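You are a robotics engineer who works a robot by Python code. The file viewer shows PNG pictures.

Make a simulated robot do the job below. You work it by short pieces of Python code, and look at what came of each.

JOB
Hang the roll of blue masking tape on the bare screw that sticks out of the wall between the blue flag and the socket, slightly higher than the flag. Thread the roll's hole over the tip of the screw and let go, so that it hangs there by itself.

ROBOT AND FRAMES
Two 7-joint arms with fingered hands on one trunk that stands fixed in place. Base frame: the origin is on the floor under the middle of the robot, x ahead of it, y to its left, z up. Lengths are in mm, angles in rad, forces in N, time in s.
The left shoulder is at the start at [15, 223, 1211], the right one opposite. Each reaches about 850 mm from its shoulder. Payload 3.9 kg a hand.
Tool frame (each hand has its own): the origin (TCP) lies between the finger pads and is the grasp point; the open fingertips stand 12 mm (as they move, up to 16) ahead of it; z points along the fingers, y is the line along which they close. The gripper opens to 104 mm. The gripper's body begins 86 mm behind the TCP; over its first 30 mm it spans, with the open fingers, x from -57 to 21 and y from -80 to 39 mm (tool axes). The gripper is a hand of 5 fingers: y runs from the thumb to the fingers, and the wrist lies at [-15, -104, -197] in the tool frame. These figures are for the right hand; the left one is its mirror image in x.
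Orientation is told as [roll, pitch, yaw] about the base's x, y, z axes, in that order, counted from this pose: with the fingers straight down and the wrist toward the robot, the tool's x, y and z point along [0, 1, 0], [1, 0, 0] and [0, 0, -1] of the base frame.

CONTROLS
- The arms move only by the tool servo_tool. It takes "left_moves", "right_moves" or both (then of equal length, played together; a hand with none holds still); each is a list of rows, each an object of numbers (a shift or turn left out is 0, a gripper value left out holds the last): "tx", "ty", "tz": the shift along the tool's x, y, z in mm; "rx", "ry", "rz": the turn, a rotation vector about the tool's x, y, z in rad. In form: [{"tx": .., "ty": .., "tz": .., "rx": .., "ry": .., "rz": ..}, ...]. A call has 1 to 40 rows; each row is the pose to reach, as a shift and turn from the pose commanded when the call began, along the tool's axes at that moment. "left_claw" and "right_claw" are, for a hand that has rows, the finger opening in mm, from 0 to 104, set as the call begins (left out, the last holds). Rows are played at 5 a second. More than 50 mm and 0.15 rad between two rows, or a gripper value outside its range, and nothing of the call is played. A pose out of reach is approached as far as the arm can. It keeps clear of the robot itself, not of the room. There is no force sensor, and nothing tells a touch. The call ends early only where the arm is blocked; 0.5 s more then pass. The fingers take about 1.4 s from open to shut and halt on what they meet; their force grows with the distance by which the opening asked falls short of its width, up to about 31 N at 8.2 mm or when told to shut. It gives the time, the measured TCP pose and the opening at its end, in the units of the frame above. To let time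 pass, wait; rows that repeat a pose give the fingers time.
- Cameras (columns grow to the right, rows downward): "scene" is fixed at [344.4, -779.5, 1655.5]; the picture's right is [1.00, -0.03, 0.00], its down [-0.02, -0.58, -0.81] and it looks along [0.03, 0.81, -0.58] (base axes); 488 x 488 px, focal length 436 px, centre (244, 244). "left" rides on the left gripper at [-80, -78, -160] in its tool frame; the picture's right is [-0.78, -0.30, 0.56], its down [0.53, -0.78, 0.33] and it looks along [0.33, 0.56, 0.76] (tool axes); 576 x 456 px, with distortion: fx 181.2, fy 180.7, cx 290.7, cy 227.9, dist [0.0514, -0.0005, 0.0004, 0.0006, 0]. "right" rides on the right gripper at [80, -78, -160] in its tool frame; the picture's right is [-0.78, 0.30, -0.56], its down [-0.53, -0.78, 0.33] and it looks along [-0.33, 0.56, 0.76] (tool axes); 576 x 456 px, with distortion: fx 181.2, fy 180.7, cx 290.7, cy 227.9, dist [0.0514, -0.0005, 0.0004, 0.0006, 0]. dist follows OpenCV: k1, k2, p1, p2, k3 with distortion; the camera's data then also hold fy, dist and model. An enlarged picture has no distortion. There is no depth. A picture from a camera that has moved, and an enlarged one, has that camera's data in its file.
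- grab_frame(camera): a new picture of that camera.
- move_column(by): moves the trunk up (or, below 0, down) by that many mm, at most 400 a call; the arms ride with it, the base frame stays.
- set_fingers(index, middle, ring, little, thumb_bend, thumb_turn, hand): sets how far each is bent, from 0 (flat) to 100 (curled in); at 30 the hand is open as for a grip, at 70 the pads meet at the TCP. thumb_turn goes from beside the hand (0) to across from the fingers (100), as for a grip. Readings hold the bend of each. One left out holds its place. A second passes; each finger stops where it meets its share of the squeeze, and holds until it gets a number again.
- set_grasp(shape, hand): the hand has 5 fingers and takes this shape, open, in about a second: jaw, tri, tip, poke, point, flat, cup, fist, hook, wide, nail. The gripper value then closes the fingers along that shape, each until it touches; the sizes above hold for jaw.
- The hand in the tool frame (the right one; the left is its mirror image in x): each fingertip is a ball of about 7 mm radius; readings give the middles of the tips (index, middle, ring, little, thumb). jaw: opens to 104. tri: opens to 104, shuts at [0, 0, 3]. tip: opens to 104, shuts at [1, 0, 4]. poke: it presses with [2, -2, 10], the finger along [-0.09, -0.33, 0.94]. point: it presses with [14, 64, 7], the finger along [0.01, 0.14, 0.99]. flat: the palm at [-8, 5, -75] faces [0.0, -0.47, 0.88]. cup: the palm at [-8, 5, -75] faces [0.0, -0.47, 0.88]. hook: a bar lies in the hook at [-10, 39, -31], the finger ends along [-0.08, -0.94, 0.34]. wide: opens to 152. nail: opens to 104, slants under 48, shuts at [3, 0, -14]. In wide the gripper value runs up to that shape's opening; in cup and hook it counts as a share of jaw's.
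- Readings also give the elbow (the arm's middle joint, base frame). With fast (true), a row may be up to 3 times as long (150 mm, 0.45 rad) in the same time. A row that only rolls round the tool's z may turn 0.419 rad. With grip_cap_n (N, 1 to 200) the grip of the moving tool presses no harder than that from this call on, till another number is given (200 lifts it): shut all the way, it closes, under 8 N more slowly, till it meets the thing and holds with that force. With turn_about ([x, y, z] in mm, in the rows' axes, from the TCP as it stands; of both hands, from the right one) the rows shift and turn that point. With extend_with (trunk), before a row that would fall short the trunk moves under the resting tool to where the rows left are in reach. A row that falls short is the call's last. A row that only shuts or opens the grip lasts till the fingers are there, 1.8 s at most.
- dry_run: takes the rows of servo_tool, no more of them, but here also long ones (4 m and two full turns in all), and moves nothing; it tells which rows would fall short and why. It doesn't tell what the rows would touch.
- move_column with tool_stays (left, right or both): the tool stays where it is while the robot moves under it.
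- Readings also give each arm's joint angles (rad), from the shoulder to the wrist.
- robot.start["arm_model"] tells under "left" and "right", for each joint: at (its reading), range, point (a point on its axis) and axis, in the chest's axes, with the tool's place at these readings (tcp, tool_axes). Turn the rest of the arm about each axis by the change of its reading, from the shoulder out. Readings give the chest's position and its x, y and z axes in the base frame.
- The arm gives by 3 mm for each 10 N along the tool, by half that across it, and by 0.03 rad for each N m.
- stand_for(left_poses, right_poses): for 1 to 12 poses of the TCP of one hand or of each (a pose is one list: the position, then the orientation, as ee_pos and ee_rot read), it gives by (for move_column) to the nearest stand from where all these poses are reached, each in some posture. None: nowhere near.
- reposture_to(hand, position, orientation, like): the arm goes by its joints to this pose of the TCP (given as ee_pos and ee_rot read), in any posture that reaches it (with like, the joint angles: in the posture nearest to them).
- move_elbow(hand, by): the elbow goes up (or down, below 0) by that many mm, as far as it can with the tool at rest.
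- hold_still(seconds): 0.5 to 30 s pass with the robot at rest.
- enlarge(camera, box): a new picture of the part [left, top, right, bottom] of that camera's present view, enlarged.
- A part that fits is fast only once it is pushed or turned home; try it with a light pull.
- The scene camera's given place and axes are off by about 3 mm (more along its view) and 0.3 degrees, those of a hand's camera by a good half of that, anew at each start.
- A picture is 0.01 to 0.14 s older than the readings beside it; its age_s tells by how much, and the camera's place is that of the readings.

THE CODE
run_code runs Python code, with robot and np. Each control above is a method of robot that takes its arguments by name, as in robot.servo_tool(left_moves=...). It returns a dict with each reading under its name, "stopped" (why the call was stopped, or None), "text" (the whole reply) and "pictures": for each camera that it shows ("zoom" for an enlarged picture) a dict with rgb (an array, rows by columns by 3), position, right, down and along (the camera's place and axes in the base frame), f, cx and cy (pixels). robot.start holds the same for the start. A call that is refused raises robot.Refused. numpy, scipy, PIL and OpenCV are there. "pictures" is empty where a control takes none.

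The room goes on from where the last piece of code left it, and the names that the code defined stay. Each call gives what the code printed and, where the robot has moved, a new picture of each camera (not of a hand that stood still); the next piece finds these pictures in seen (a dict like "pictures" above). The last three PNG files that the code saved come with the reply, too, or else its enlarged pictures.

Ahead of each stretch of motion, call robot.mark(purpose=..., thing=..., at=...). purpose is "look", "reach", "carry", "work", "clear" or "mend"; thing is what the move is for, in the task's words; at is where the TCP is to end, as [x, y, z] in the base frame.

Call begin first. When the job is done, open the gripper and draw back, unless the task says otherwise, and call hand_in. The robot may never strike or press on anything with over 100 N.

Request:
begin()

```text
The code runs in /workdir/runs/start0.
time_s: 0.0
left_ee_pos: [424.6, 238.8, 1375.3]
left_ee_rot: [-0.002, 0.002, 0.001]
left_finger_gap: 103.5
left_shape: jaw
left_bend: [30.0, 30.0, 30.0, 30.0, 30.0, 97.0]
left_fingertips: [[-6.0, 57.4, 3.2], [11.1, 58.6, 3.9], [28.1, 59.5, 0.3], [42.5, 57.0, -19.1], [0.1, -59.1, 2.1]]
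left_joint angles: [2.25, 0.787, -1.258, 1.569, 1.581, -1.894, 0.787]
left_elbow: [205.1, 443.2, 1367.0]
right_ee_pos: [366.0, -55.7, 1327.0]
right_ee_rot: [0.001, -0.001, -0.001]
right_finger_gap: 103.6
right_shape: jaw
right_bend: [30.0, 30.0, 30.0, 30.0, 30.0, 97.0]
right_fingertips: [[6.8, 58.9, 3.4], [-10.6, 59.4, 3.9], [-27.9, 59.0, 0.2], [-42.5, 56.6, -19.5], [0.8, -58.7, 1.3]]
right_joint angles: [2.484, 0.485, -1.555, 1.791, -1.326, 1.651, -1.826]
right_elbow: [199.6, -357.3, 1445.0]
trunk travel left (down, up): [-325.0, 66.0]
chest position: [-23.7, 0.6, 1210.7]
chest axes: [[0.9998, -0.0002, -0.018], [0.0002, 1.0, -0.0007], [0.018, 0.0007, 0.9998]]
at 0 s; pictures: scene, right, left
```

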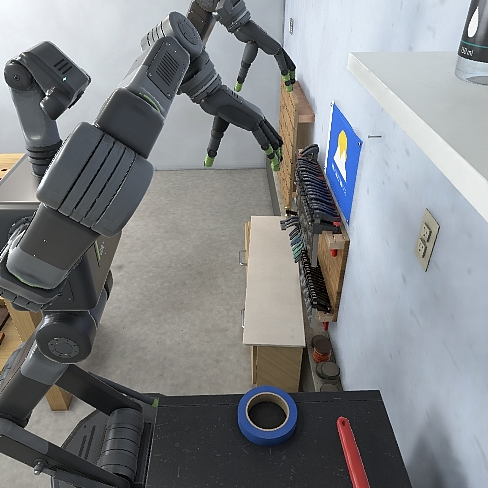

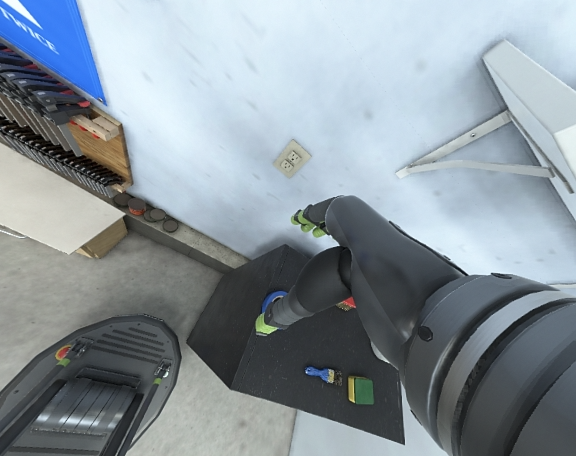

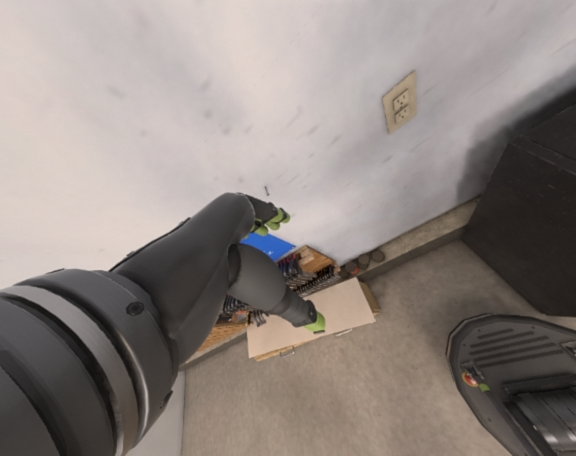

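```python
import numpy as np, cv2, json
from PIL import Image
S=robot.start
print(S.keys())
print({k:v for k,v in S.items() if k not in('pictures','text')})
for k,p in S['pictures'].items():
    print(k,{a:(b if a!='rgb' else b.shape) for a,b in p.items()})
z1=robot.enlarge(camera='scene',box=[334,96,414,176])
z2=robot.enlarge(camera='scene',box=[222,372,312,462])
z3=robot.enlarge(camera='left',box=[227,150,307,230])
for z in(z1,z2,z3):
    print({a:(b if a!='rgb' else b.shape) for a,b in z['pictures']['zoom'].items()})
```

```text
dict_keys(['stopped', 'text', 'time_s', 'left_ee_pos', 'left_ee_rot', 'left_finger_gap', 'left_shape', 'left_bend', 'left_fingertips', 'left_joint angles', 'left_elbow', 'right_ee_pos', 'right_ee_rot', 'right_finger_gap', 'right_shape', 'right_bend', 'right_fingertips', 'right_joint angles', 'right_elbow', 'trunk travel left (down, up)', 'chest position', 'chest axes', 'pictures', 'arm_model'])
{'stopped': None, 'time_s': 0.0, 'left_ee_pos': [424.6, 238.8, 1375.3], 'left_ee_rot': [-0.002, 0.002, 0.001], 'left_finger_gap': 103.5, 'left_shape': 'jaw', 'left_bend': [30.0, 30.0, 30.0, 30.0, 30.0, 97.0], 'left_fingertips': [[-6.0, 57.4, 3.2], [11.1, 58.6, 3.9], [28.1, 59.5, 0.3], [42.5, 57.0, -19.1], [0.1, -59.1, 2.1]], 'left_joint angles': [2.25, 0.787, -1.258, 1.569, 1.581, -1.894, 0.787], 'left_elbow': [205.1, 443.2, 1367.0], 'right_ee_pos': [366.0, -55.7, 1327.0], 'right_ee_rot': [0.001, -0.001, -0.001], 'right_finger_gap': 103.6, 'right_shape': 'jaw', 'right_bend': [30.0, 30.0, 30.0, 30.0, 30.0, 97.0], 'right_fingertips': [[6.8, 58.9, 3.4], [-10.6, 59.4, 3.9], [-27.9, 59.0, 0.2], [-42.5, 56.6, -19.5], [0.8, -58.7, 1.3]], 'right_joint angles': [2.484, 0.485, -1.555, 1.791, -1.326, 1.651, -1.826], 'right_elbow': [199.6, -357.3, 1445.0], 'trunk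 travel left (down, up)': [-325.0, 66.0], 'chest position': [-23.7, 0.6, 1210.7], 'chest axes': [[0.9998, -0.0002, -0.018], [0.0002, 1.0, -0.0007], [0.018, 0.0007, 0.9998]], 'arm_model': {'left': {'at': [2.24886, 0.78679, -1.25838, 1.56888, 1.58197, -1.89351, 0.78732], 'range': [[-1.15192, 2.96706], [-0.40143, 2.56563], [-2.56563, 2.56563], [0.03491, 2.51327], [-2.86234, 2.86234], [-2.00713, 2.00713], [-3.00197, 3.00197]], 'point': [[39.2, 152.6, 0.7], [39.2, 222.1, 0.8], [93.2, 291.7, 44.4], [225.9, 440.6, 159.4], [269.1, 389.8, 232.4], [337.5, 251.8, 368.7], [371.3, 251.8, 325.3]], 'axis': [[0.0, -1.0, -0.0007], [-0.6278, -0.0006, 0.7784], [-0.5496, -0.7077, -0.4439], [0.7668, -0.2166, -0.6042], [-0.3326, 0.671, -0.6627], [-0.5575, -0.7066, -0.4357], [-0.6159, 0.0001, 0.7878]], 'slides': [False, False, False, False, False, False, False], 'tcp': [445.4, 236.7, 173.3], 'tool_axes': [[-0.0009, 1.0, -0.0008], [0.9998, 0.0009, 0.0178], [0.0178, -0.0008, -0.9998]]}, 'right': {'at': [2.48308, 0.4859, -1.55474, 1.79036, -1.32645, 1.65108, -1.82509], 'range': [[-1.15192, 2.96706], [-0.40143, 2.56563], [-2.56563, 2.56563], [0.03491, 2.51327], [-2.86234, 2.86234], [-2.00713, 2.00713], [-3.00197, 3.00197]], 'point': [[39.2, -154.4, 0.5], [39.2, -224.0, 0.4], [92.4, -269.9, 69.2], [221.8, -359.4, 237.2], [247.9, -271.4, 273.6], [278.4, -73.0, 318.5], [312.3, -73.0, 275.2]], 'axis': [[0.0, -1.0, -0.0007], [0.7913, 0.0005, -0.6114], [0.5407, -0.4675, 0.6994], [-0.7958, -0.0147, 0.6054], [0.1484, 0.9645, 0.2185], [-0.7622, 0.2523, -0.5961], [0.6161, 0.0005, -0.7876]], 'slides': [False, False, False, False, False, False, False], 'tcp': [386.4, -57.9, 123.2], 'tool_axes': [[0.0003, 1.0, 0.0008], [0.9998, -0.0003, 0.0181], [0.0181, 0.0008, -0.9998]]}}}
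scene {'position': array([ 344.4, -779.5, 1655.5]), 'right': array([ 0.9994, -0.0345,  0.    ]), 'down': array([-0.0201, -0.5806, -0.8139]), 'along': array([ 0.0281,  0.8135, -0.581 ]), 'f': 435.8, 'cx': 244.0, 'cy': 244.0, 'age_s': 0.045, 'rgb': (488, 488, 3)}
right {'position': array([ 288. ,   23.4, 1485.3]), 'right': array([ 0.296 , -0.7761,  0.5569]), 'down': array([-0.7769, -0.5347, -0.3323]), 'along': array([ 0.5557, -0.3343, -0.7612]), 'f': 181.2, 'cx': 290.7, 'cy': 227.9, 'fy': 180.7, 'dist': array([ 0.0514, -0.0005,  0.0004,  0.0006,  0.    ]), 'model': 'radial', 'age_s': 0.026, 'rgb': (456, 576, 3)}
left {'position': array([ 348.1,  159.4, 1535.9]), 'right': array([-0.2968, -0.7776, -0.5542]), 'down': array([-0.7777,  0.5336, -0.3322]), 'along': array([ 0.5541,  0.3324, -0.7632]), 'f': 181.2, 'cx': 290.7, 'cy': 227.9, 'fy': 180.7, 'dist': array([ 0.0514, -0.0005,  0.0004,  0.0006,  0.    ]), 'model': 'radial', 'age_s': 0.037, 'rgb': (456, 576, 3)}
{'position': array([ 344.4, -779.5, 1655.5]), 'right': array([ 0.9994, -0.0345,  0.    ]), 'down': array([-0.0201, -0.5806, -0.8139]), 'along': array([ 0.0281,  0.8135, -0.581 ]), 'f': 2658.5, 'cx': -549.0, 'cy': 902.8, 'age_s': 0.045, 'rgb': (488, 488, 3)}
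{'position': array([ 344.4, -779.5, 1655.5]), 'right': array([ 0.9994, -0.0345,  0.    ]), 'down': array([-0.0201, -0.5806, -0.8139]), 'along': array([ 0.0281,  0.8135, -0.581 ]), 'f': 2363.1, 'cx': 119.3, 'cy': -694.0, 'age_s': 0.045, 'rgb': (488, 488, 3)}
{'position': array([ 348.1,  159.4, 1535.9]), 'right': array([-0.2968, -0.7776, -0.5542]), 'down': array([-0.7777,  0.5336, -0.3322]), 'along': array([ 0.5541,  0.3324, -0.7632]), 'f': 1036.0, 'cx': 422.3, 'cy': 442.2, 'age_s': 0.037, 'rgb': (454, 576, 3)}
at 0 s; pictures: 002_zoom.png, 003_zoom.png, 004_zoom.png
```

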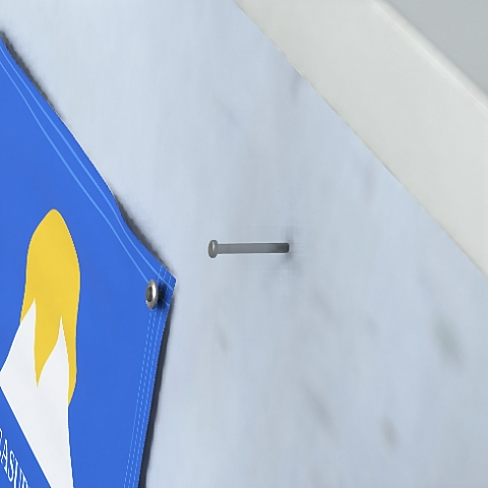

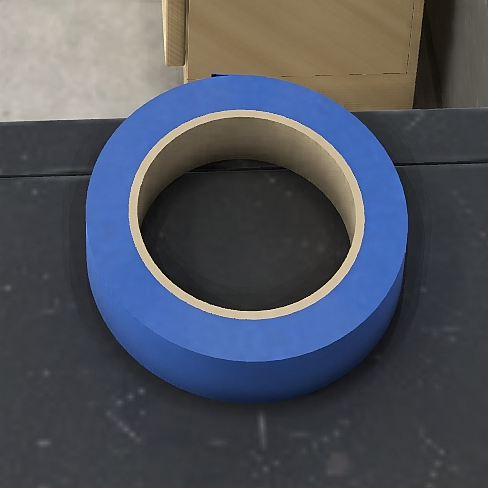

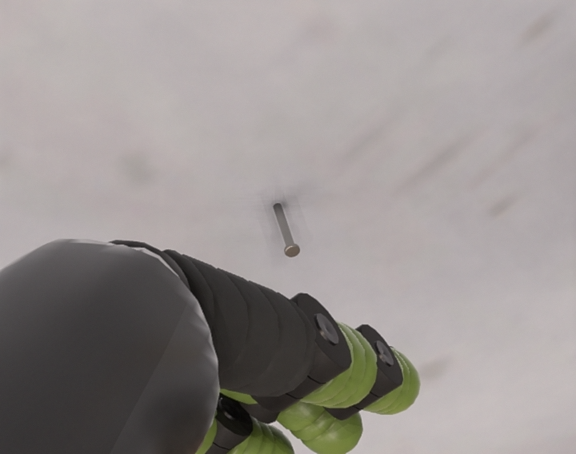

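```python
def ray(p,u,v):
    if 'dist' in p and p.get('dist') is not None:
        K=np.array([[p['f'],0,p['cx']],[0,p.get('fy',p['f']),p['cy']],[0,0,1.]])
        xy=cv2.undistortPointsIter(np.array([[[u,v]]],float),K,np.array(p['dist'],float),None,None,(3,100,1e-9))[0,0]
    else:
        xy=[(u-p['cx'])/p['f'],(v-p['cy'])/p['f']]
    d=p['right']*xy[0]+p['down']*xy[1]+p['along']
    return np.array(p['position'],float),d/np.linalg.norm(d)
def proj(p,X):
    X=np.atleast_2d(X)-p['position']
    c=np.stack([X@p['right'],X@p['down'],X@p['along']],1)
    x=c[:,0]/c[:,2];y=c[:,1]/c[:,2]
    if 'dist' in p and p.get('dist') is not None:
        k1,k2,p1,p2,k3=p['dist'];r2=x*x+y*y;r=1+k1*r2+k2*r2*r2+k3*r2**3
        x,y=x*r+2*p1*x*y+p2*(r2+2*x*x),y*r+p1*(r2+2*y*y)+2*p2*x*y
    return np.stack([x*p['f']+p['cx'],y*p.get('fy',p['f'])+p['cy']],1)
def tri(rs):
    A=np.zeros((3,3));b=np.zeros(3)
    for o,d in rs:
        M=np.eye(3)-np.outer(d,d);A+=M;b+=M@o
    X=np.linalg.solve(A,b)
    return X,[round(float(np.linalg.norm(np.cross(X-o,d))),1) for o,d in rs]
def onplane(r,ax,val):
    o,d=r;return o+d*(val-o[ax])/d[ax]
np.set_printoptions(precision=1,suppress=True)
Z1,Z2,Z3=[z['pictures']['zoom'] for z in(z1,z2,z3)]
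print('head',tri([ray(Z1,212,249),ray(Z3,292,250)]))
print('base',tri([ray(Z1,289,247),ray(Z3,277,205)]))
P=S['pictures']
print('socket',tri([ray(P['scene'],427,240),ray(P['left'],400,102),ray(P['right'],293,158)]))
z4=robot.enlarge(camera='right',box=[230,260,330,340])
z5=robot.enlarge(camera='right',box=[170,220,430,450])
z6=robot.enlarge(camera='right',box=[20,0,200,140])
Z4,Z5,Z6=[z['pictures']['zoom'] for z in(z4,z5,z6)]
```

```text
head (array([ 719.4,  327.1, 1212.8]), [3.2, 3.2])
base (array([ 753.2,  326.9, 1213.2]), [2.9, 2.9])
socket (array([ 752.1,  -54. , 1144. ]), [6.7, 4.8, 2.9])
at 0 s; pictures: 005_zoom.png, 006_zoom.png, 007_zoom.png
```

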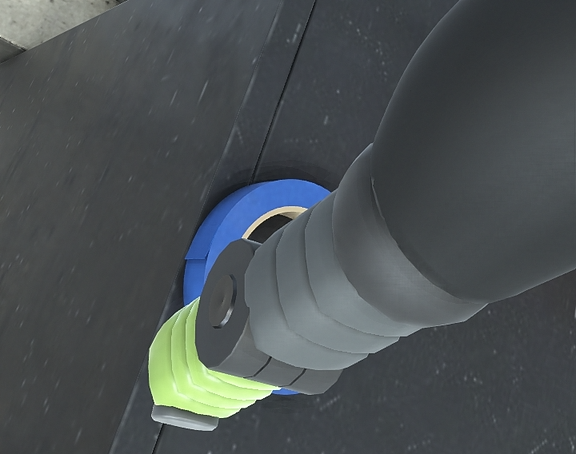

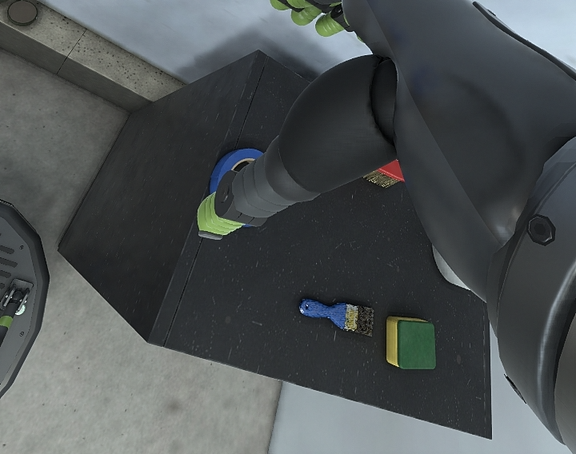

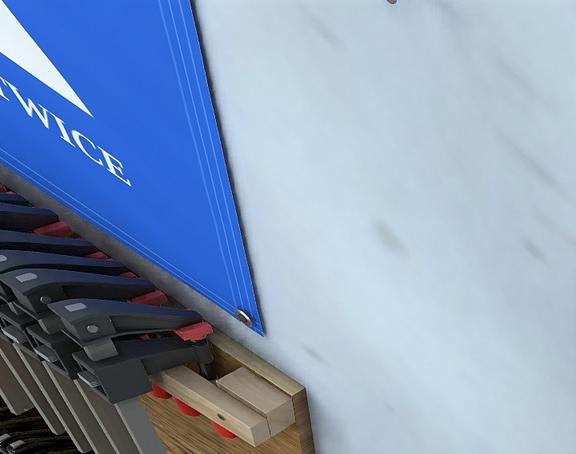

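```python
print('screw head in right',proj(P['right'],[719.4,327.1,1212.8]),proj(Z6,[719.4,327.1,1212.8]))
z7=robot.enlarge(camera='scene',box=[120,360,248,488]);Z7=z7['pictures']['zoom']
z8=robot.enlarge(camera='scene',box=[310,360,438,488]);Z8=z8['pictures']['zoom']
z9=robot.enlarge(camera='left',box=[440,80,576,330]);Z9=z9['pictures']['zoom']
print('corner wall',tri([ray(P['scene'],380,390),ray(Z5,258,50)]))
print('corner near',tri([ray(P['scene'],158,396),ray(Z5,150,343)]))
```

```text
screw head in right [[141.6  -5.3]] [[387.9  -4.8]]
corner wall (array([ 639.8, -237.7,  893.9]), [1.8, 1.8])
corner near (array([ 190.3, -239.4,  899.4]), [0.2, 0.2])
at 0 s; pictures: 008_zoom.png, 009_zoom.png, 010_zoom.png
```

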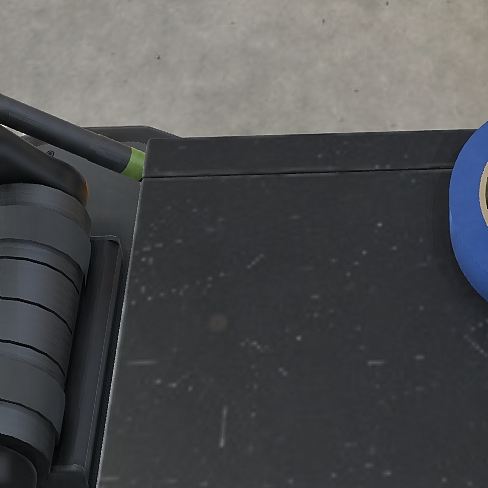

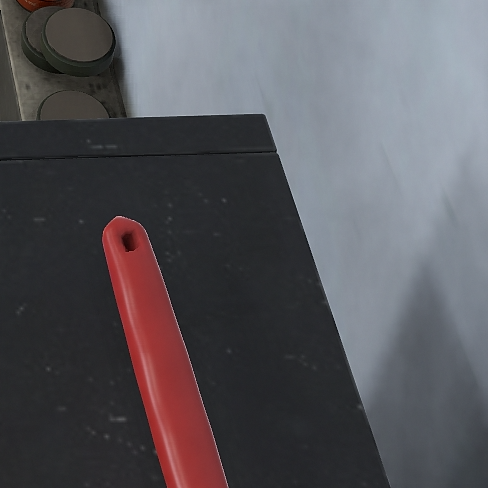

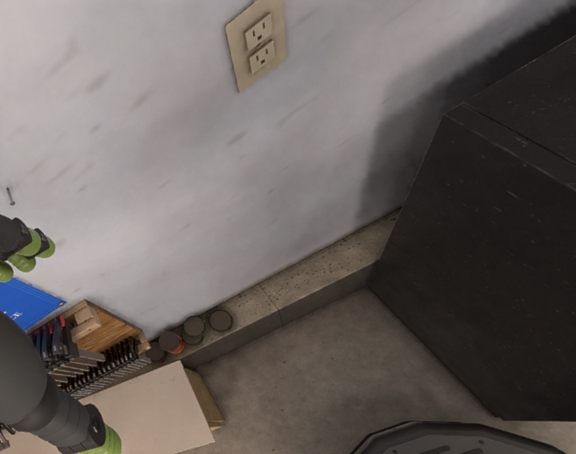

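```python
print('corner wall',tri([ray(Z8,264,114),ray(Z5,258,50),ray(Z9,446,113)]))
print('corner near',tri([ray(Z7,148,139),ray(Z5,150,343)]))
from scipy.optimize import least_squares
im=Z2['rgb'].astype(int)
blue=((im[...,2]-im[...,0])>40).astype(np.uint8)
cs,h=cv2.findContours(blue,cv2.RETR_CCOMP,cv2.CHAIN_APPROX_NONE)
cs=sorted(cs,key=lambda c:-cv2.contourArea(c))[:2]
outer,inner=[c[:,0,:].astype(float)+0.5 for c in cs]
def fitc(pts,p,z):
    X=np.array([onplane(ray(p,*q),2,z) for q in pts])
    r=least_squares(lambda a:np.hypot(X[:,0]-a[0],X[:,1]-a[1])-a[2],[X[:,0].mean(),X[:,1].mean(),40],loss='soft_l1')
    return r.x,np.std(r.fun)
for zt in(925,930,933,936,940):
    print(zt,'core outer',fitc(inner,Z2,zt),'top',fitc(outer[outer[:,1]<200],Z2,zt))
for zb in (893,897,900):
    print(zb,'bottom',fitc(outer[outer[:,1]>300],Z2,zb))
hole=[(250,117),(137,215),(356,222),(247,311),(170,146),(328,150),(166,280),(325,284)]
print(fitc(hole,Z2,933))
```

```text
corner wall (array([ 638.2, -239.2,  897.7]), [0.5, 3.4, 3.1])
corner near (array([ 191. , -239.7,  898.5]), [1.0, 1.0])
925 core outer (array([ 405.1, -297.1,   41. ]), np.float64(0.11334188316559776)) top (array([ 405.2, -297.6,   55.8]), np.float64(0.20407295747263987))
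930 core outer (array([ 404.7, -300.4,   40.7]), np.float64(0.11256610005453802)) top (array([ 404.7, -300.9,   55.5]), np.float64(0.20267509751319746))
933 core outer (array([ 404.4, -302.3,   40.5]), np.float64(0.11210063019109107)) top (array([ 404.5, -302.9,   55.2]), np.float64(0.20183639402406217))
936 core outer (array([ 404.2, -304.3,   40.4]), np.float64(0.11163516033038852)) top (array([ 404.2, -304.8,   55. ]), np.float64(0.20099769985216698))
940 core outer (array([ 403.8, -307. ,   40.1]), np.float64(0.11101453385268724)) top (array([ 403.9, -307.5,   54.7]), np.float64(0.1998794554469269))
893 bottom (array([ 404.8, -291.1,   56.3]), np.float64(0.4019787073138121))
897 bottom (array([ 404.5, -293.7,   56. ]), np.float64(0.3998696204518077))
900 bottom (array([ 404.3, -295.6,   55.8]), np.float64(0.3982878102837311))
(array([ 404.5, -302.5,   37.4]), np.float64(0.5649456464942431))
at 0 s; pictures: none, as the robot has not moved
```

```python
za=robot.enlarge(camera='scene',box=[180,60,300,180]);Za=za['pictures']['zoom']
zb=robot.enlarge(camera='scene',box=[200,0,320,120]);Zb=zb['pictures']['zoom']
print('shelf corner',tri([ray(P['scene'],349,55),ray(P['right'],482,57)]),tri([ray(P['scene'],349,55),ray(P['right'],505,40)]))
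print('bracket',onplane(ray(P['right'],398,175),0,753),onplane(ray(P['right'],482,57),0,753))
print('flag corner',onplane(ray(Z1,175,279),0,750),onplane(ray(Z6,264,335),0,750))
print('red handle',onplane(ray(Z8,120,218),2,915),onplane(ray(Z8,195,487),2,915))
from scipy.spatial.transform import Rotation as Rot
R0=np.array([[0,1,0],[1,0,0],[0,0,-1.]]).T
def R_of(rpy): return Rot.from_euler('xyz',rpy).as_matrix()@R0
def rpy_of(R): return Rot.from_matrix(R@R0.T).as_euler('xyz')
def Rzy(z,y):
    z=np.array(z,float);z/=np.linalg.norm(z);y=np.array(y,float);y-=z*(y@z);y/=np.linalg.norm(y)
    return np.stack([np.cross(y,z),y,z],1)
def pose(p,R): return [float(a) for a in p]+[float(a) for a in rpy_of(R)]
C=np.array([405,-294.4,910.])
for yaw in(-20,-35,-50,-65,-80):
    a=np.radians(yaw);d=np.array([np.cos(a),np.sin(a),0])
    for off in(0,47):
        r=robot.stand_for(left_poses=[pose(C+off*d,Rzy([0,0,-1],d))])
        print(yaw,off,r.get('by'),r['text'][:150])
for ang in(-90,-45,0,45,90):
    a=np.radians(ang);d=np.array([0,np.sin(a),np.cos(a)])
    for h in('left','right'):
        r=robot.stand_for(**{h+'_poses':[pose(np.array([741,327,1180.])+47*d,Rzy([1,0,0],d))]})
        print(h,ang,r['text'][:150])
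```

```text
shelf corner (array([ 529.6,  -74.7, 1499.8]), [3.6, 3.6]) (array([ 529. ,  -76.2, 1505.7]), [1.9, 1.9])
bracket [ 753.  -285.3 1317.2] [ 753.  -166.9 1506.4]
flag corner [ 750.   471.  1136.8] [750.  470.3 834.8]
red handle [ 543.9 -308.6  915. ] [ 548.4 -436.8  915. ]
-20 0 None by: None
-20 47 None by: None
-35 0 -100.0 by: -100.0
-35 47 None by: None
-50 0 -100.0 by: -100.0
-50 47 None by: None
-65 0 -100.0 by: -100.0
-65 47 None by: None
-80 0 -100.0 by: -100.0
-80 47 None by: None
left -90 by: -200.0
right -90 by: None
left -45 by: -200.0
right -45 by: None
code5:25: UserWarning: Gimbal lock detected. Setting third angle to zero since it is not possible to uniquely determine all angles.
  r=robot.stand_for(**{h+'_poses':[pose(np.array([741,327,1180.])+47*d,Rzy([1,0,0],d))]})
left 0 by: -200.0
right 0 by: None
left 45 by: -200.0
right 45 by: None
left 90 by: -200.0
right 90 by: None
at 0 s; pictures: scene, 011_zoom.png, 012_zoom.png
```

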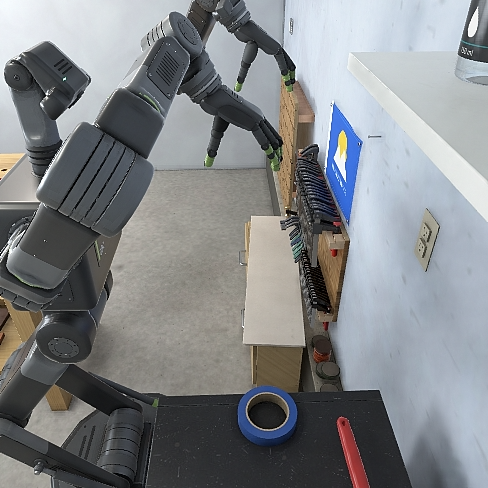

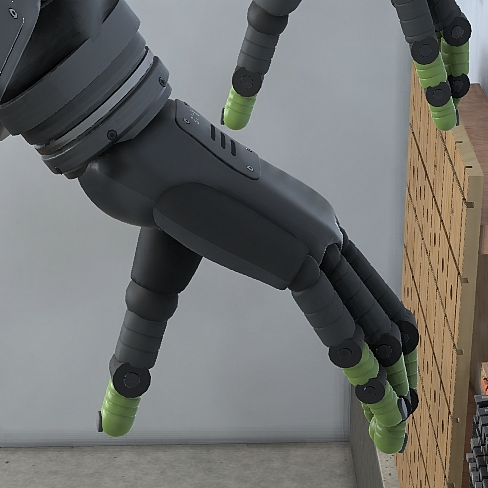

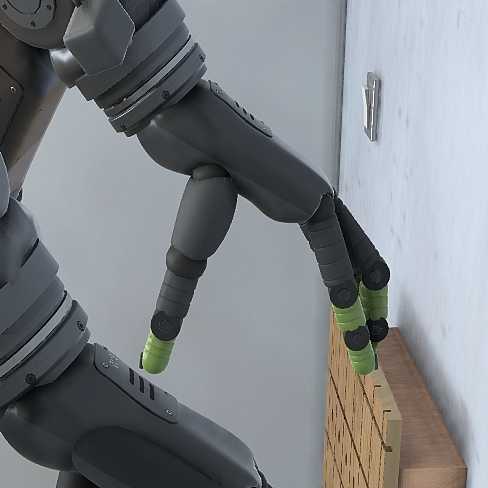

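```python
import warnings;warnings.filterwarnings('ignore')
cur=dict(S)
def tool(h='left',r=None):
    r=r or cur
    return np.array(r[h+'_ee_pos'],float),R_of(r[h+'_ee_rot'])
def row(p0,Ra,p,R):
    t=Ra.T@(np.array(p,float)-p0);rv=Rot.from_matrix(Ra.T@R).as_rotvec()
    return dict(zip(('tx','ty','tz','rx','ry','rz'),map(float,np.r_[t,rv])))
p0,Ra=tool()
def dry(ps):
    return robot.dry_run(left_moves=[row(p0,Ra,p,R) for p,R in ps])
def dv(yaw):
    a=np.radians(yaw);return np.array([np.cos(a),np.sin(a),0])
for yaw in(-35,-50,-65,-90):
    R=Rzy([0,0,-1],dv(yaw))
    r=dry([([430,200,1050],R),(C+[0,0,70],R),(C,R)]);print(yaw,r['text'])
for ang in(0,45,90):
    a=np.radians(ang);d=np.array([0,np.sin(a),np.cos(a)]);R=Rzy([1,0,0],d)
    r=dry([([600,327,1200],R),([741,327,1180],R)]);print(ang,r['text'])
print(r.keys())
```

```text
-35 every row is in reach
left fingertips at the last pose, as now bent (base frame): [[449.0, -333.0, 907.0], [460.0, -320.0, 906.0], [471.0, -307.0, 910.0], [477.0, -293.0, 929.0], [357.0, -261.0, 908.0]]
-50 every row is in reach
left fingertips at the last pose, as now bent (base frame): [[438.0, -343.0, 907.0], [452.0, -333.0, 906.0], [465.0, -323.0, 910.0], [475.0, -311.0, 929.0], [367.0, -250.0, 908.0]]
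-65 every row is in reach
left fingertips at the last pose, as now bent (base frame): [[424.0, -350.0, 907.0], [440.0, -344.0, 906.0], [456.0, -338.0, 910.0], [468.0, -329.0, 929.0], [380.0, -242.0, 908.0]]
-90 every row is in reach
left fingertips at the last pose, as now bent (base frame): [[399.0, -353.0, 907.0], [416.0, -354.0, 906.0], [433.0, -355.0, 910.0], [448.0, -352.0, 929.0], [405.0, -236.0, 908.0]]
0 every row is in reach
left fingertips at the last pose, as now bent (base frame): [[744.0, 320.0, 1239.0], [745.0, 337.0, 1240.0], [741.0, 354.0, 1241.0], [722.0, 369.0, 1238.0], [743.0, 326.0, 1122.0]]
45 every row is in reach
left fingertips at the last pose, as now bent (base frame): [[744.0, 363.0, 1226.0], [745.0, 376.0, 1215.0], [741.0, 388.0, 1204.0], [722.0, 397.0, 1191.0], [743.0, 284.0, 1139.0]]
90 every row is in reach
left fingertips at the last pose, as now bent (base frame): [[744.0, 384.0, 1187.0], [745.0, 385.0, 1170.0], [741.0, 386.0, 1153.0], [722.0, 383.0, 1138.0], [743.0, 267.0, 1181.0]]
dict_keys(['stopped', 'text', 'every row is in reach', 'left fingertips at the last pose, as now bent (base frame)', 'pictures'])
at 0 s; pictures: scene
```

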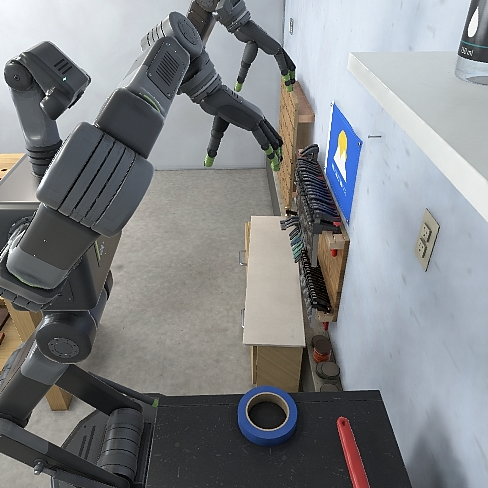

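```python
for yaw in(-20,-35,-50,-65,-90,-110):
  for tilt in (0,15):
    d=dv(yaw);t=np.radians(tilt)
    R=Rzy(np.array([0,0,-1])*np.cos(t)+d*np.sin(t),d)
    G=C+47*d
    r=dry([([430,200,1050],R),(G+[0,0,60],R),(G,R)]);print(yaw,tilt,r['text'][:330].replace('\n',' | '))
AM=S['arm_model']
def fk(q,h='left',r=None):
    r=r or cur;m=AM[h];T=np.eye(4);pts=[]
    for i in range(7):
        a=np.array(m['axis'][i]);a=a/np.linalg.norm(a);p=np.array(m['point'][i])
        pts.append((T@np.r_[p,1])[:3])
        Ri=Rot.from_rotvec(a*(q[i]-m['at'][i])).as_matrix();Ti=np.eye(4);Ti[:3,:3]=Ri;Ti[:3,3]=p-Ri@p;T=T@Ti
    Cx=np.array(r['chest axes']).T;c=np.array(r['chest position'])
    return c+Cx@(T@np.r_[m['tcp'],1])[:3],Cx@T[:3,:3]@np.array(m['tool_axes']).T,[c+Cx@p for p in pts]
print(fk(S['left_joint angles']));print(fk(S['right_joint angles'],'right'))
```

```text
-20 0 left hand would fall short: row 2, 3 (row 2: joint 2 at its end (1 is at the shoulder); short by 38.0 mm and 0.0 rad; no clear posture reaches the last pose from here; it does with the tool turned by [-0.244, -0.105, 0.0] rad about the base axes; with extend_with the robot looks for a place from which the rows are in reach) | left
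-20 15 left hand would fall short: row 2, 3 (row 2: joint 2 at its end (1 is at the shoulder); short by 17.0 mm and 0.0 rad; no clear posture reaches the last pose from here; it does with the tool turned by [-0.227, -0.105, -0.052] rad about the base axes; with extend_with the robot looks for a place from which the rows are in reach) | l
-35 0 left hand would fall short: row 2, 3 (row 2: joint 2 at its end (1 is at the shoulder); short by 28.0 mm and 0.0 rad; no clear posture reaches the last pose from here; it does with the tool turned by [-0.157, -0.209, 0.0] rad about the base axes; with extend_with the robot looks for a place from which the rows are in reach) | left
-35 15 every row is in reach | left fingertips at the last pose, as now bent (base frame): [[487.0, -360.0, 922.0], [498.0, -346.0, 922.0], [507.0, -332.0, 926.0], [510.0, -316.0, 943.0], [398.0, -290.0, 893.0]]
-50 0 left hand would fall short: row 2, 3 (row 2: joint 2 at its end (1 is at the shoulder); short by 23.0 mm and 0.0 rad; no clear posture reaches the last pose from here; it does with the tool turned by [-0.192, -0.175, 0.0] rad about the base axes; with extend_with the robot looks for a place from which the rows are in reach) | left
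-50 15 every row is in reach | left fingertips at the last pose, as now bent (base frame): [[468.0, -379.0, 922.0], [481.0, -369.0, 922.0], [494.0, -358.0, 926.0], [501.0, -342.0, 943.0], [399.0, -288.0, 893.0]]
-65 0 left hand would fall short: row 2, 3 (row 2: joint 2 at its end (1 is at the shoulder); short by 21.0 mm and 0.0 rad; no clear posture reaches the last pose from here; it does with the tool turned by [-0.087, -0.244, 0.0] rad about the base axes; with extend_with the robot looks for a place from which the rows are in reach) | left
-65 15 every row is in reach | left fingertips at the last pose, as now bent (base frame): [[444.0, -392.0, 922.0], [460.0, -386.0, 922.0], [475.0, -379.0, 926.0], [485.0, -365.0, 943.0], [401.0, -287.0, 893.0]]
-90 0 left hand would fall short: row 2, 3 (row 2: joint 2 at its end (1 is at the shoulder); short by 31.0 mm and 0.0 rad; no clear posture reaches the last pose from here; it does with the tool turned by [-0.192, -0.192, 0.0] rad about the base axes; with extend_with the robot looks for a place from which the rows are in reach) | left
-90 15 every row is in reach | left fingertips at the last pose, as now bent (base frame): [[399.0, -399.0, 922.0], [416.0, -400.0, 922.0], [433.0, -400.0, 926.0], [448.0, -392.0, 943.0], [405.0, -286.0, 893.0]]
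-110 0 left hand would fall short: row 2, 3 (row 2: joint 2 at its end (1 is at the shoulder); short by 49.0 mm and 0.0 rad; no clear posture reaches the last pose from here; it does with the tool turned by [-0.175, -0.489, 0.0] rad about the base axes; with extend_with the robot looks for a place from which the rows are in reach) | left
-110 15 left hand would fall short: row 2, 3 (row 2: joint 2 at its end (1 is at the shoulder); short by 14.0 mm and 0.0 rad; the last pose is in reach with the trunk moved by -150.0 mm; with extend_with the robot looks for a place from which the rows are in reach) | left fingertips at the last pose, as now bent (base frame): [[364.0, -39
(array([ 424.6,  237.6, 1376.4]), array([[-0.,  1.,  0.],
       [ 1.,  0., -0.],
       [-0.,  0., -1.]]), [array([  15.5,  153.2, 1210.6]), array([  15.6,  222.7, 1210.6]), array([  70.3,  292.3, 1253.3]), array([ 204.9,  441.3, 1365.9]), array([ 249.3,  390.6, 1438.2]), array([ 319.9,  252.7, 1573.5]), array([ 353. ,  252.7, 1529.5])])
(array([ 364.5,  -57. , 1326.9]), array([[-0.,  1.,  0.],
       [ 1.,  0., -0.],
       [-0.,  0., -1.]]), [array([  15.5, -153.8, 1210.6]), array([  15.5, -223.4, 1210.6]), array([  69.8, -269.2, 1278.5]), array([ 202.1, -358.4, 1444.4]), array([ 228.8, -270.3, 1480.1]), array([ 259.9,  -71.8, 1524.1]), array([ 293.1,  -71.9, 1480.2])])
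at 0 s; pictures: scene
```

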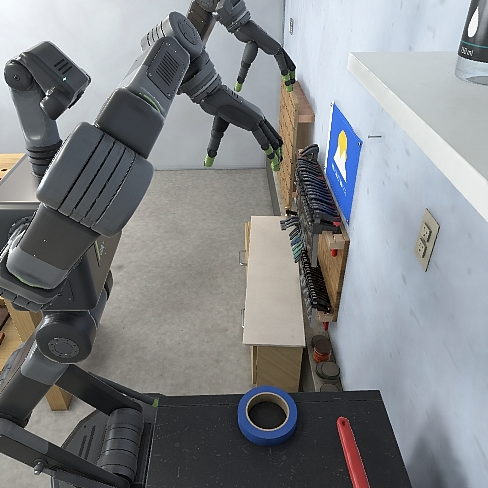

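```python
from scipy.spatial.transform import Slerp
def bez(cp,n=400):
    cp=np.array(cp,float);t=np.linspace(0,1,n)[:,None,None];Q=np.repeat(cp[None],n,0)
    while Q.shape[1]>1: Q=Q[:,:-1]*(1-t)+Q[:,1:]*t
    return Q[:,0]
def ease(n,a=0.25):
    t=np.linspace(0,1,1001);v=np.minimum(1,np.minimum(t,1-t)/a+0.08);s=np.cumsum(v);s=(s-s[0])/(s[-1]-s[0])
    return np.interp(np.arange(1,n+1)/n,t,s)
def path(cp,Ra,Rb,n,r0=0,r1=1):
    B=bez(cp);L=np.r_[0,np.cumsum(np.linalg.norm(np.diff(B,axis=0),axis=1))];L/=L[-1]
    sl=Slerp([0,1],Rot.from_matrix([Ra,Rb]));out=[]
    for s in ease(n):
        u=np.clip((s-r0)/(r1-r0),0,1)
        out.append((np.array([np.interp(s,L,B[:,k]) for k in range(3)]),sl(u).as_matrix()))
    return out
def steps(ps,p0,Ra):
    a=[(p0,Ra)]+ps
    return max(np.linalg.norm(a[i+1][0]-a[i][0]) for i in range(len(ps))),max(Rot.from_matrix(a[i][1].T@a[i+1][1]).magnitude() for i in range(len(ps)))
rng=np.array(AM['left']['range'])
def ik(q0,p,R):
    def f(q):
        a,B,_=fk(q);return np.r_[a-p,200*Rot.from_matrix(B@R.T).as_rotvec(),3*(q-q0)]
    return least_squares(f,np.clip(q0,rng[:,0]+1e-3,rng[:,1]-1e-3),bounds=(rng[:,0],rng[:,1])).x
def segd(a,b,p):
    t=np.clip((p-a)@(b-a)/((b-a)@(b-a)),0,1);return np.linalg.norm(a+t*(b-a)-p)
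pr,Rr=tool('right');rt=[pr+Rr@np.array(t) for t in S['right_fingertips']]
Rg=Rzy([0,0,-1],dv(-55))
G=np.array([405,-294.4,914.])-5*Rg[:,0]
pre=G+[0,0,75]+ (-15)*dv(-55)
ps=path([p0,[440,235,1040],[420,-60,1010],pre],Ra,Rg,24,0,0.8)
print(steps(ps,p0,Ra))
q=np.array(S['left_joint angles'])
for p,R in ps:
    q=ik(q,p,R);_,_,pts=fk(q)
    print(p,'elb',pts[3],'wr',pts[5],'d',round(min(min(segd(pts[3],pts[5],t),segd(pts[5],p,t),segd(pts[1],pts[3],t)) for t in rt)),np.round(q,1))
print(dry(ps+[(G,Rg)])['text'])
```

```text
(np.float64(38.927991180809315), 0.06348147922593618)
[ 424.9  238.7 1368.9] elb [ 204.4  445.2 1361. ] wr [ 321.   255.1 1566.3] d 291 [ 2.2  0.8 -1.3  1.6  1.6 -1.9  0.8]
[ 425.5  238.2 1356. ] elb [ 203.6  451.  1353. ] wr [ 322.   256.8 1553.4] d 289 [ 2.2  0.8 -1.3  1.6  1.6 -1.9  0.8]
[ 426.3  237.  1336.6] elb [ 202.2  459.  1341.3] wr [ 323.4  258.8 1534.1] d 286 [ 2.2  0.9 -1.3  1.7  1.6 -1.8  0.8]
[ 427.3  234.1 1310.9] elb [ 200.1  468.1 1326.7] wr [ 325.4  260.3 1508.3] d 283 [ 2.1  0.9 -1.3  1.8  1.6 -1.8  0.8]
[ 428.3  228.3 1279.1] elb [ 197.7  477.1 1310. ] wr [ 327.9  259.8 1476.5] d 281 [ 2.1  0.9 -1.3  1.8  1.6 -1.7  0.8]
[ 429.3  218.1 1242.4] elb [ 196.2  484.1 1292.9] wr [ 331.   255.8 1439.8] d 278 [ 2.   1.  -1.3  1.9  1.6 -1.6  0.8]
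[ 429.8  203.5 1206.3] elb [ 197.8  487.2 1278.2] wr [ 334.1  247.3 1403.7] d 273 [ 1.9  1.  -1.3  2.   1.5 -1.5  0.8]
[ 429.9  184.4 1172.4] elb [ 203.8  485.9 1265.9] wr [ 337.2  234.2 1369.8] d 265 [ 1.8  1.  -1.3  2.1  1.5 -1.4  0.8]
[ 429.5  161.  1141.4] elb [ 214.8  479.7 1255.4] wr [ 340.   216.5 1338.8] d 255 [ 1.8  1.  -1.4  2.1  1.4 -1.4  0.8]
[ 428.6  133.6 1113.8] elb [ 230.2  468.6 1246. ] wr [ 342.8  194.7 1311.1] d 242 [ 1.7  0.9 -1.4  2.1  1.4 -1.3  0.8]
[ 427.1  103.  1089.8] elb [ 248.6  452.3 1237.4] wr [ 345.3  169.4 1287.2] d 227 [ 1.7  0.8 -1.4  2.1  1.3 -1.3  0.8]
[ 425.2   69.8 1069.5] elb [ 268.3  431.4 1229.2] wr [ 347.8  141.3 1266.9] d 209 [ 1.7  0.7 -1.4  2.1  1.2 -1.2  0.8]
[ 422.9   34.9 1052.6] elb [ 287.4  406.3 1221.5] wr [ 350.1  111.1 1249.9] d 187 [ 1.6  0.7 -1.5  2.1  1.2 -1.2  0.8]
[ 420.3   -1.4 1038.6] elb [ 304.8  378.  1214.5] wr [ 352.5   79.3 1235.9] d 168 [ 1.6  0.6 -1.5  2.   1.2 -1.2  0.8]
[ 417.4  -38.4 1027.1] elb [ 319.4  347.1 1208.4] wr [ 354.7   46.4 1224.4] d 151 [ 1.6  0.4 -1.5  2.   1.1 -1.2  0.8]
[ 414.2  -76.1 1017.7] elb [ 330.7  314.3 1203.1] wr [ 357.    12.5 1215. ] d 139 [ 1.6  0.3 -1.5  1.9  1.1 -1.1  0.8]
[ 410.7 -114.1 1010.1] elb [ 338.5  280.3 1198.5] wr [ 359.2  -22.  1207.4] d 133 [ 1.5  0.2 -1.5  1.8  1.1 -1.1  0.7]
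[ 407.  -152.3 1003.9] elb [ 342.7  244.4 1194.9] wr [ 359.4  -58.2 1201.2] d 135 [ 1.5  0.1 -1.5  1.7  1.1 -1.1  0.7]
[ 403.1 -189.8  998.9] elb [ 343.   207.2 1192.5] wr [ 355.6  -95.7 1196.2] d 138 [ 1.5  0.  -1.6  1.6  1.1 -1.1  0.7]
[ 399.7 -221.7  995.2] elb [ 339.8  175.4 1190.7] wr [ 352.1 -127.5 1192.5] d 140 [ 1.5 -0.1 -1.6  1.5  1.1 -1.1  0.7]
[ 396.8 -247.1  992.6] elb [ 334.9  149.9 1189.5] wr [ 349.3 -153.  1189.9] d 141 [ 1.5 -0.2 -1.6  1.4  1.1 -1.1  0.7]
[ 394.6 -266.2  990.8] elb [ 329.9  130.7 1188.5] wr [ 347.  -172.  1188.1] d 141 [ 1.5 -0.2 -1.6  1.4  1.1 -1.1  0.7]
[ 393.1 -278.8  989.6] elb [ 325.8  117.9 1187.9] wr [ 345.5 -184.6 1186.9] d 141 [ 1.5 -0.3 -1.6  1.3  1.1 -1.1  0.7]
[ 392.3 -285.   989. ] elb [ 323.6  111.6 1187.6] wr [ 344.7 -190.8 1186.3] d 142 [ 1.5 -0.3 -1.6  1.3  1.1 -1.1  0.7]
every row is in reach
left fingertips at the last pose, as now bent (base frame): [[430.0, -349.0, 911.0], [444.0, -340.0, 910.0], [459.0, -331.0, 914.0], [469.0, -320.0, 933.0], [367.0, -250.0, 912.0]]
at 0 s; pictures: scene
```

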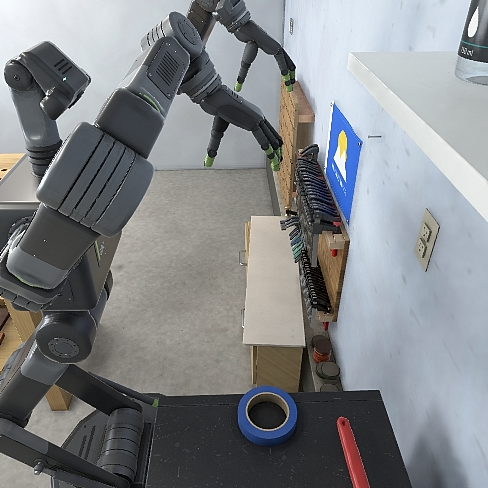

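```python
def show(r,h='left'):
    print({k:r[k] for k in r if k in('stopped','time_s','chest position') or k.startswith(h)})
def go(ps,**kw):
    global cur,cmd
    r=robot.servo_tool(left_moves=[row(*cmd,p,R) for p,R in ps],**kw)
    cur=r;cmd=ps[-1];show(r);return r
cmd=(p0,Ra)
robot.mark(purpose='reach',thing='roll of blue masking tape',at=[float(a) for a in G])
r=robot.set_grasp(shape='wide',hand='left');show(r)
r=go(ps,left_claw=144)
print(r['text'])
```

```text
{'stopped': None, 'time_s': 0.9, 'left_ee_pos': [424.4, 239.0, 1375.3], 'left_ee_rot': [-0.004, 0.002, 0.003], 'left_finger_gap': 150.0, 'left_shape': 'wide', 'left_bend': [15.0, 17.0, 16.0, 4.0, 0.0, 100.0], 'left_fingertips': [[-6.3, 81.8, -13.5], [10.7, 81.9, -11.8], [28.0, 80.3, -12.9], [44.9, 73.1, -33.7], [0.2, -83.8, -14.5]], 'left_joint angles': [2.248, 0.787, -1.258, 1.569, 1.583, -1.894, 0.787], 'left_elbow': [205.7, 441.7, 1363.9], 'chest position': [-23.7, 0.6, 1210.7]}
{'stopped': None, 'time_s': 6.8, 'left_ee_pos': [393.1, -284.9, 989.2], 'left_ee_rot': [0.0, 0.003, -0.963], 'left_finger_gap': 143.7, 'left_shape': 'wide', 'left_bend': [18.0, 19.0, 16.0, 5.0, 0.0, 100.0], 'left_fingertips': [[-6.8, 77.6, -10.4], [11.2, 78.2, -9.6], [28.0, 80.3, -12.9], [44.0, 74.5, -32.3], [-0.5, -79.6, -11.5]], 'left_joint angles': [1.548, -0.283, -1.59, 1.286, 1.126, -1.04, 0.724], 'left_elbow': [322.7, 111.7, 1194.8], "left joints allow a turn about the tool's z of": [0.873, -0.524], 'chest position': [-23.4, -1.7, 1207.2]}
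time_s: 6.8
left_ee_pos: [393.1, -284.9, 989.2]
left_ee_rot: [0.0, 0.003, -0.963]
left_finger_gap: 143.7
left_shape: wide
left_bend: [18.0, 19.0, 16.0, 5.0, 0.0, 100.0]
left_fingertips: [[-6.8, 77.6, -10.4], [11.2, 78.2, -9.6], [28.0, 80.3, -12.9], [44.0, 74.5, -32.3], [-0.5, -79.6, -11.5]]
left_joint angles: [1.548, -0.283, -1.59, 1.286, 1.126, -1.04, 0.724]
left_elbow: [322.7, 111.7, 1194.8]
right_ee_pos: [364.9, -58.4, 1327.2]
right_ee_rot: [0.001, 0.001, -0.001]
right_finger_gap: 103.6
right_shape: jaw
right_bend: [30.0, 30.0, 30.0, 30.0, 30.0, 97.0]
right_fingertips: [[6.8, 58.9, 3.4], [-10.6, 59.4, 3.9], [-27.9, 59.0, 0.2], [-42.5, 56.6, -19.5], [0.8, -58.7, 1.3]]
right_joint angles: [2.487, 0.48, -1.55, 1.78, -1.323, 1.658, -1.831]
right_elbow: [201.5, -358.0, 1440.4]
left joints allow a turn about the tool's z of: [0.873, -0.524]
trunk travel left (down, up): [-325.0, 66.0]
chest position: [-23.4, -1.7, 1207.2]
chest axes: [[0.9998, 0.0, -0.0199], [0.0, 1.0, 0.0015], [0.0199, -0.0015, 0.9998]]
at 7 s; pictures: scene, left
```

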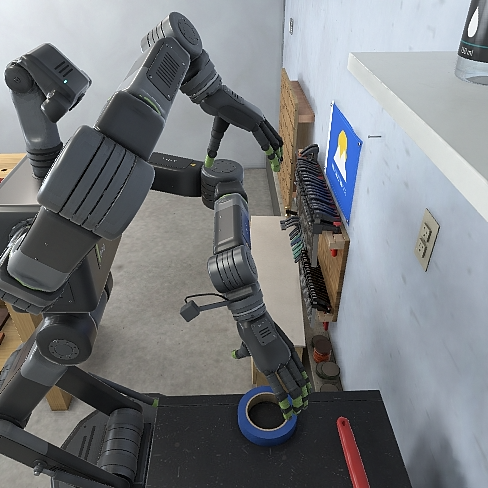

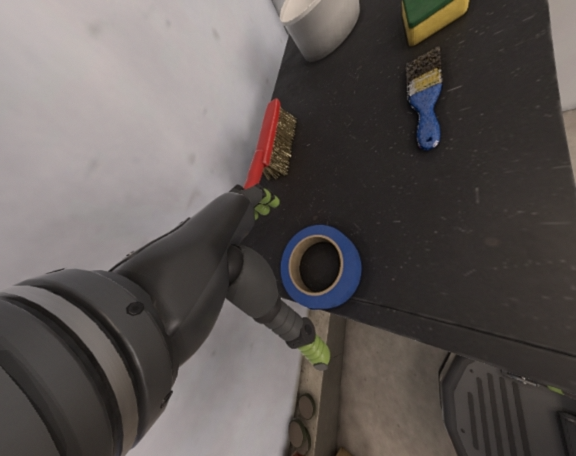

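```python
zc=robot.enlarge(camera='left',box=[258,216,384,316]);Zc=zc['pictures']['zoom']
im=Zc['rgb'].astype(int)
blue=((im[...,2]-im[...,0])>25).astype(np.uint8)
cs,h=cv2.findContours(blue,cv2.RETR_CCOMP,cv2.CHAIN_APPROX_NONE)
cs=sorted(cs,key=lambda c:-cv2.contourArea(c))[:2]
o2,i2=[c[:,0,:].astype(float)+0.5 for c in cs]
for zt in(916,919,922,925,928):
    print(zt,fitc(i2,Zc,zt),fitc(inner,Z2,zt))
```

```text
916 (array([ 409.9, -294.5,   43.5]), np.float64(0.09522483417156397)) (array([ 405.8, -291.1,   41.5]), np.float64(0.11473829278220088))
919 (array([ 408.3, -294.2,   43. ]), np.float64(0.09400919738027023)) (array([ 405.6, -293.1,   41.3]), np.float64(0.11427282290778959))
922 (array([ 406.7, -293.9,   42.4]), np.float64(0.09279356062674836)) (array([ 405.3, -295.1,   41.1]), np.float64(0.11380735303577616))
925 (array([ 405. , -293.5,   41.9]), np.float64(0.09157792391066115)) (array([ 405.1, -297.1,   41. ]), np.float64(0.11334188316559776))
928 (array([ 403.4, -293.2,   41.3]), np.float64(0.09036228722724067)) (array([ 404.8, -299. ,   40.8]), np.float64(0.11287641329819396))
at 7 s; pictures: 060_zoom.png
```

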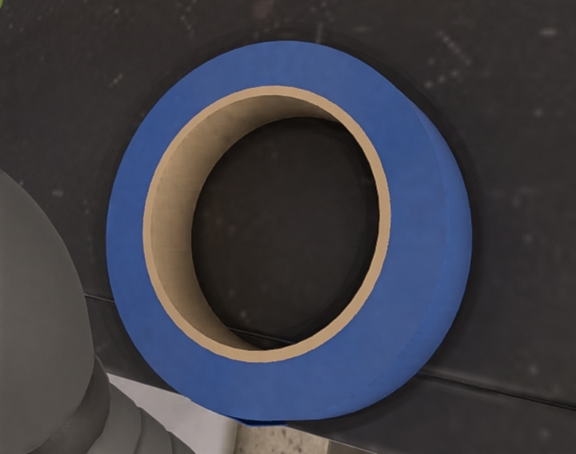

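```python
zd=robot.enlarge(camera='left',box=[380,20,480,160]);Zd=zd['pictures']['zoom']
ze=robot.enlarge(camera='right',box=[290,345,385,420]);Ze=ze['pictures']['zoom']
zf=robot.enlarge(camera='right',box=[230,260,330,340]);Zf=zf['pictures']['zoom']
```

```text
at 7 s; pictures: 061_zoom.png, 062_zoom.png, 063_zoom.png
```

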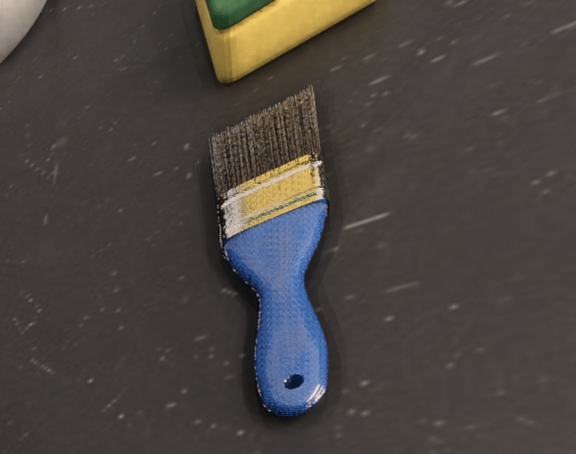

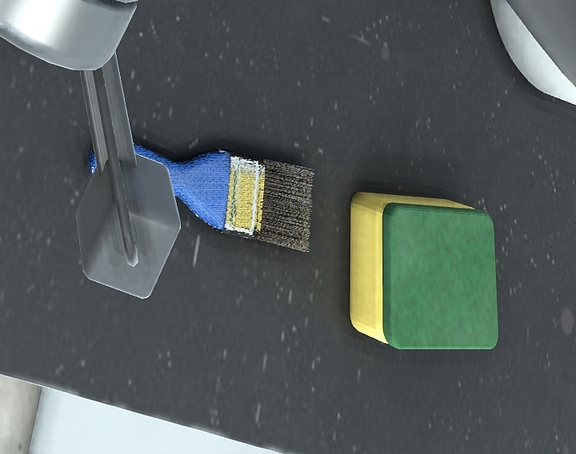

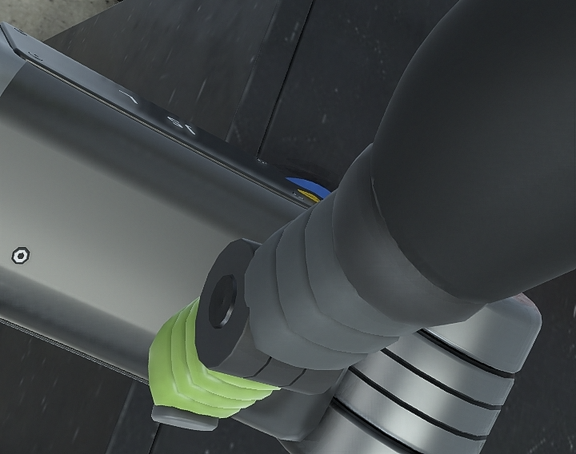

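```python
print('sponge foot',tri([ray(Zd,226,82),ray(Ze,352,196)]))
print('bristle corners',tri([ray(Zd,313,86),ray(Ze,308,251)]),tri([ray(Zd,210,134),ray(Ze,314,169)]))
print('scratch',tri([ray(Zd,367,220),ray(Ze,235,272)]))
bot=[(191,240),(196,195),(215,150),(250,126),(300,117),(197,285),(215,320)]
for zb in(896,900,904,908): print(zb,fitc(bot,Zc,zb))
print(fitc([(268,94),(153,230),(379,215),(258,351),(190,120),(345,130),(180,315),(345,305)],Zc,927))
print(fitc(o2[o2[:,0]<260],Zc,927))
```

```text
sponge foot (array([ 309.3, -644.5,  914.6]), [0.9, 0.9])
bristle corners (array([ 277.2, -603. ,  924. ]), [0.8, 0.8]) (array([ 313.9, -601.2,  923.5]), [1.3, 1.3])
scratch (array([ 241.7, -798.2,  679.3]), [3.7, 3.7])
896 (array([ 408.1, -294.4,   39.2]), np.float64(1.122344807989155))
900 (array([ 406.1, -294. ,   38.6]), np.float64(1.1044926246730251))
904 (array([ 404.2, -293.6,   38. ]), np.float64(1.0866478568206515))
908 (array([ 402.2, -293.2,   37.4]), np.float64(1.0688105693902656))
(array([ 404.5, -293.6,   38.2]), np.float64(1.0800325572277212))
(array([ 403.6, -293.2,   56.4]), np.float64(0.26265073349046875))
at 7 s; pictures: none, as the robot has not moved
```

```python
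C=np.array([404.3,-293.6,918.])
G=C-5*Rg[:,0]
ps=path([cmd[0],G+[0,0,45],G],Rg,Rg,5)
print(steps(ps,*cmd))
robot.mark(purpose='reach',thing='roll of blue masking tape',at=[float(a) for a in G])
r=go(ps)
zg=robot.enlarge(camera='left',box=[230,170,410,320]);Zg=zg['pictures']['zoom']
zh=robot.enlarge(camera='scene',box=[215,355,325,465]);Zh=zh['pictures']['zoom']
def conts(Z,th=15):
    im=Z['rgb'].astype(int)
    blue=((im[...,2]-im[...,0])>th).astype(np.uint8)
    cs,h=cv2.findContours(blue,cv2.RETR_CCOMP,cv2.CHAIN_APPROX_NONE)
    cs=sorted(cs,key=lambda c:-cv2.contourArea(c))[:2]
    return [c[:,0,:].astype(float)+0.5 for c in cs]
o3,i3=conts(Zg);o2,i2=conts(Zc)
for zt in(919,922,925,928,931,934):
    print(zt,fitc(i3,Zg,zt),fitc(i2,Zc,zt))
```

```text
(np.float64(18.52430327878989), 4.5398090315245075e-16)
{'stopped': None, 'time_s': 8.3, 'left_ee_pos': [400.2, -297.5, 918.1], 'left_ee_rot': [-0.001, 0.005, -0.964], 'left_finger_gap': 143.7, 'left_shape': 'wide', 'left_bend': [18.0, 19.0, 16.0, 5.0, 0.0, 100.0], 'left_fingertips': [[-6.8, 77.6, -10.4], [11.2, 78.2, -9.6], [28.0, 80.3, -12.9], [44.0, 74.5, -32.3], [-0.5, -79.6, -11.5]], 'left_joint angles': [1.374, -0.333, -1.634, 1.152, 0.998, -0.96, 0.672], 'left_elbow': [308.8, 95.8, 1142.2], "left joints allow a turn about the tool's z of": [0.698, -0.349], 'chest position': [-22.5, -2.3, 1209.4]}
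Traceback (most recent call last):
  File "code13", line 16, in <module>
    o3,i3=conts(Zg);o2,i2=conts(Zc)
    ^^^^^
ValueError: not enough values to unpack (expected 2, got 1)
at 8 s; pictures: scene, left, 065_zoom.png, 066_zoom.png
```

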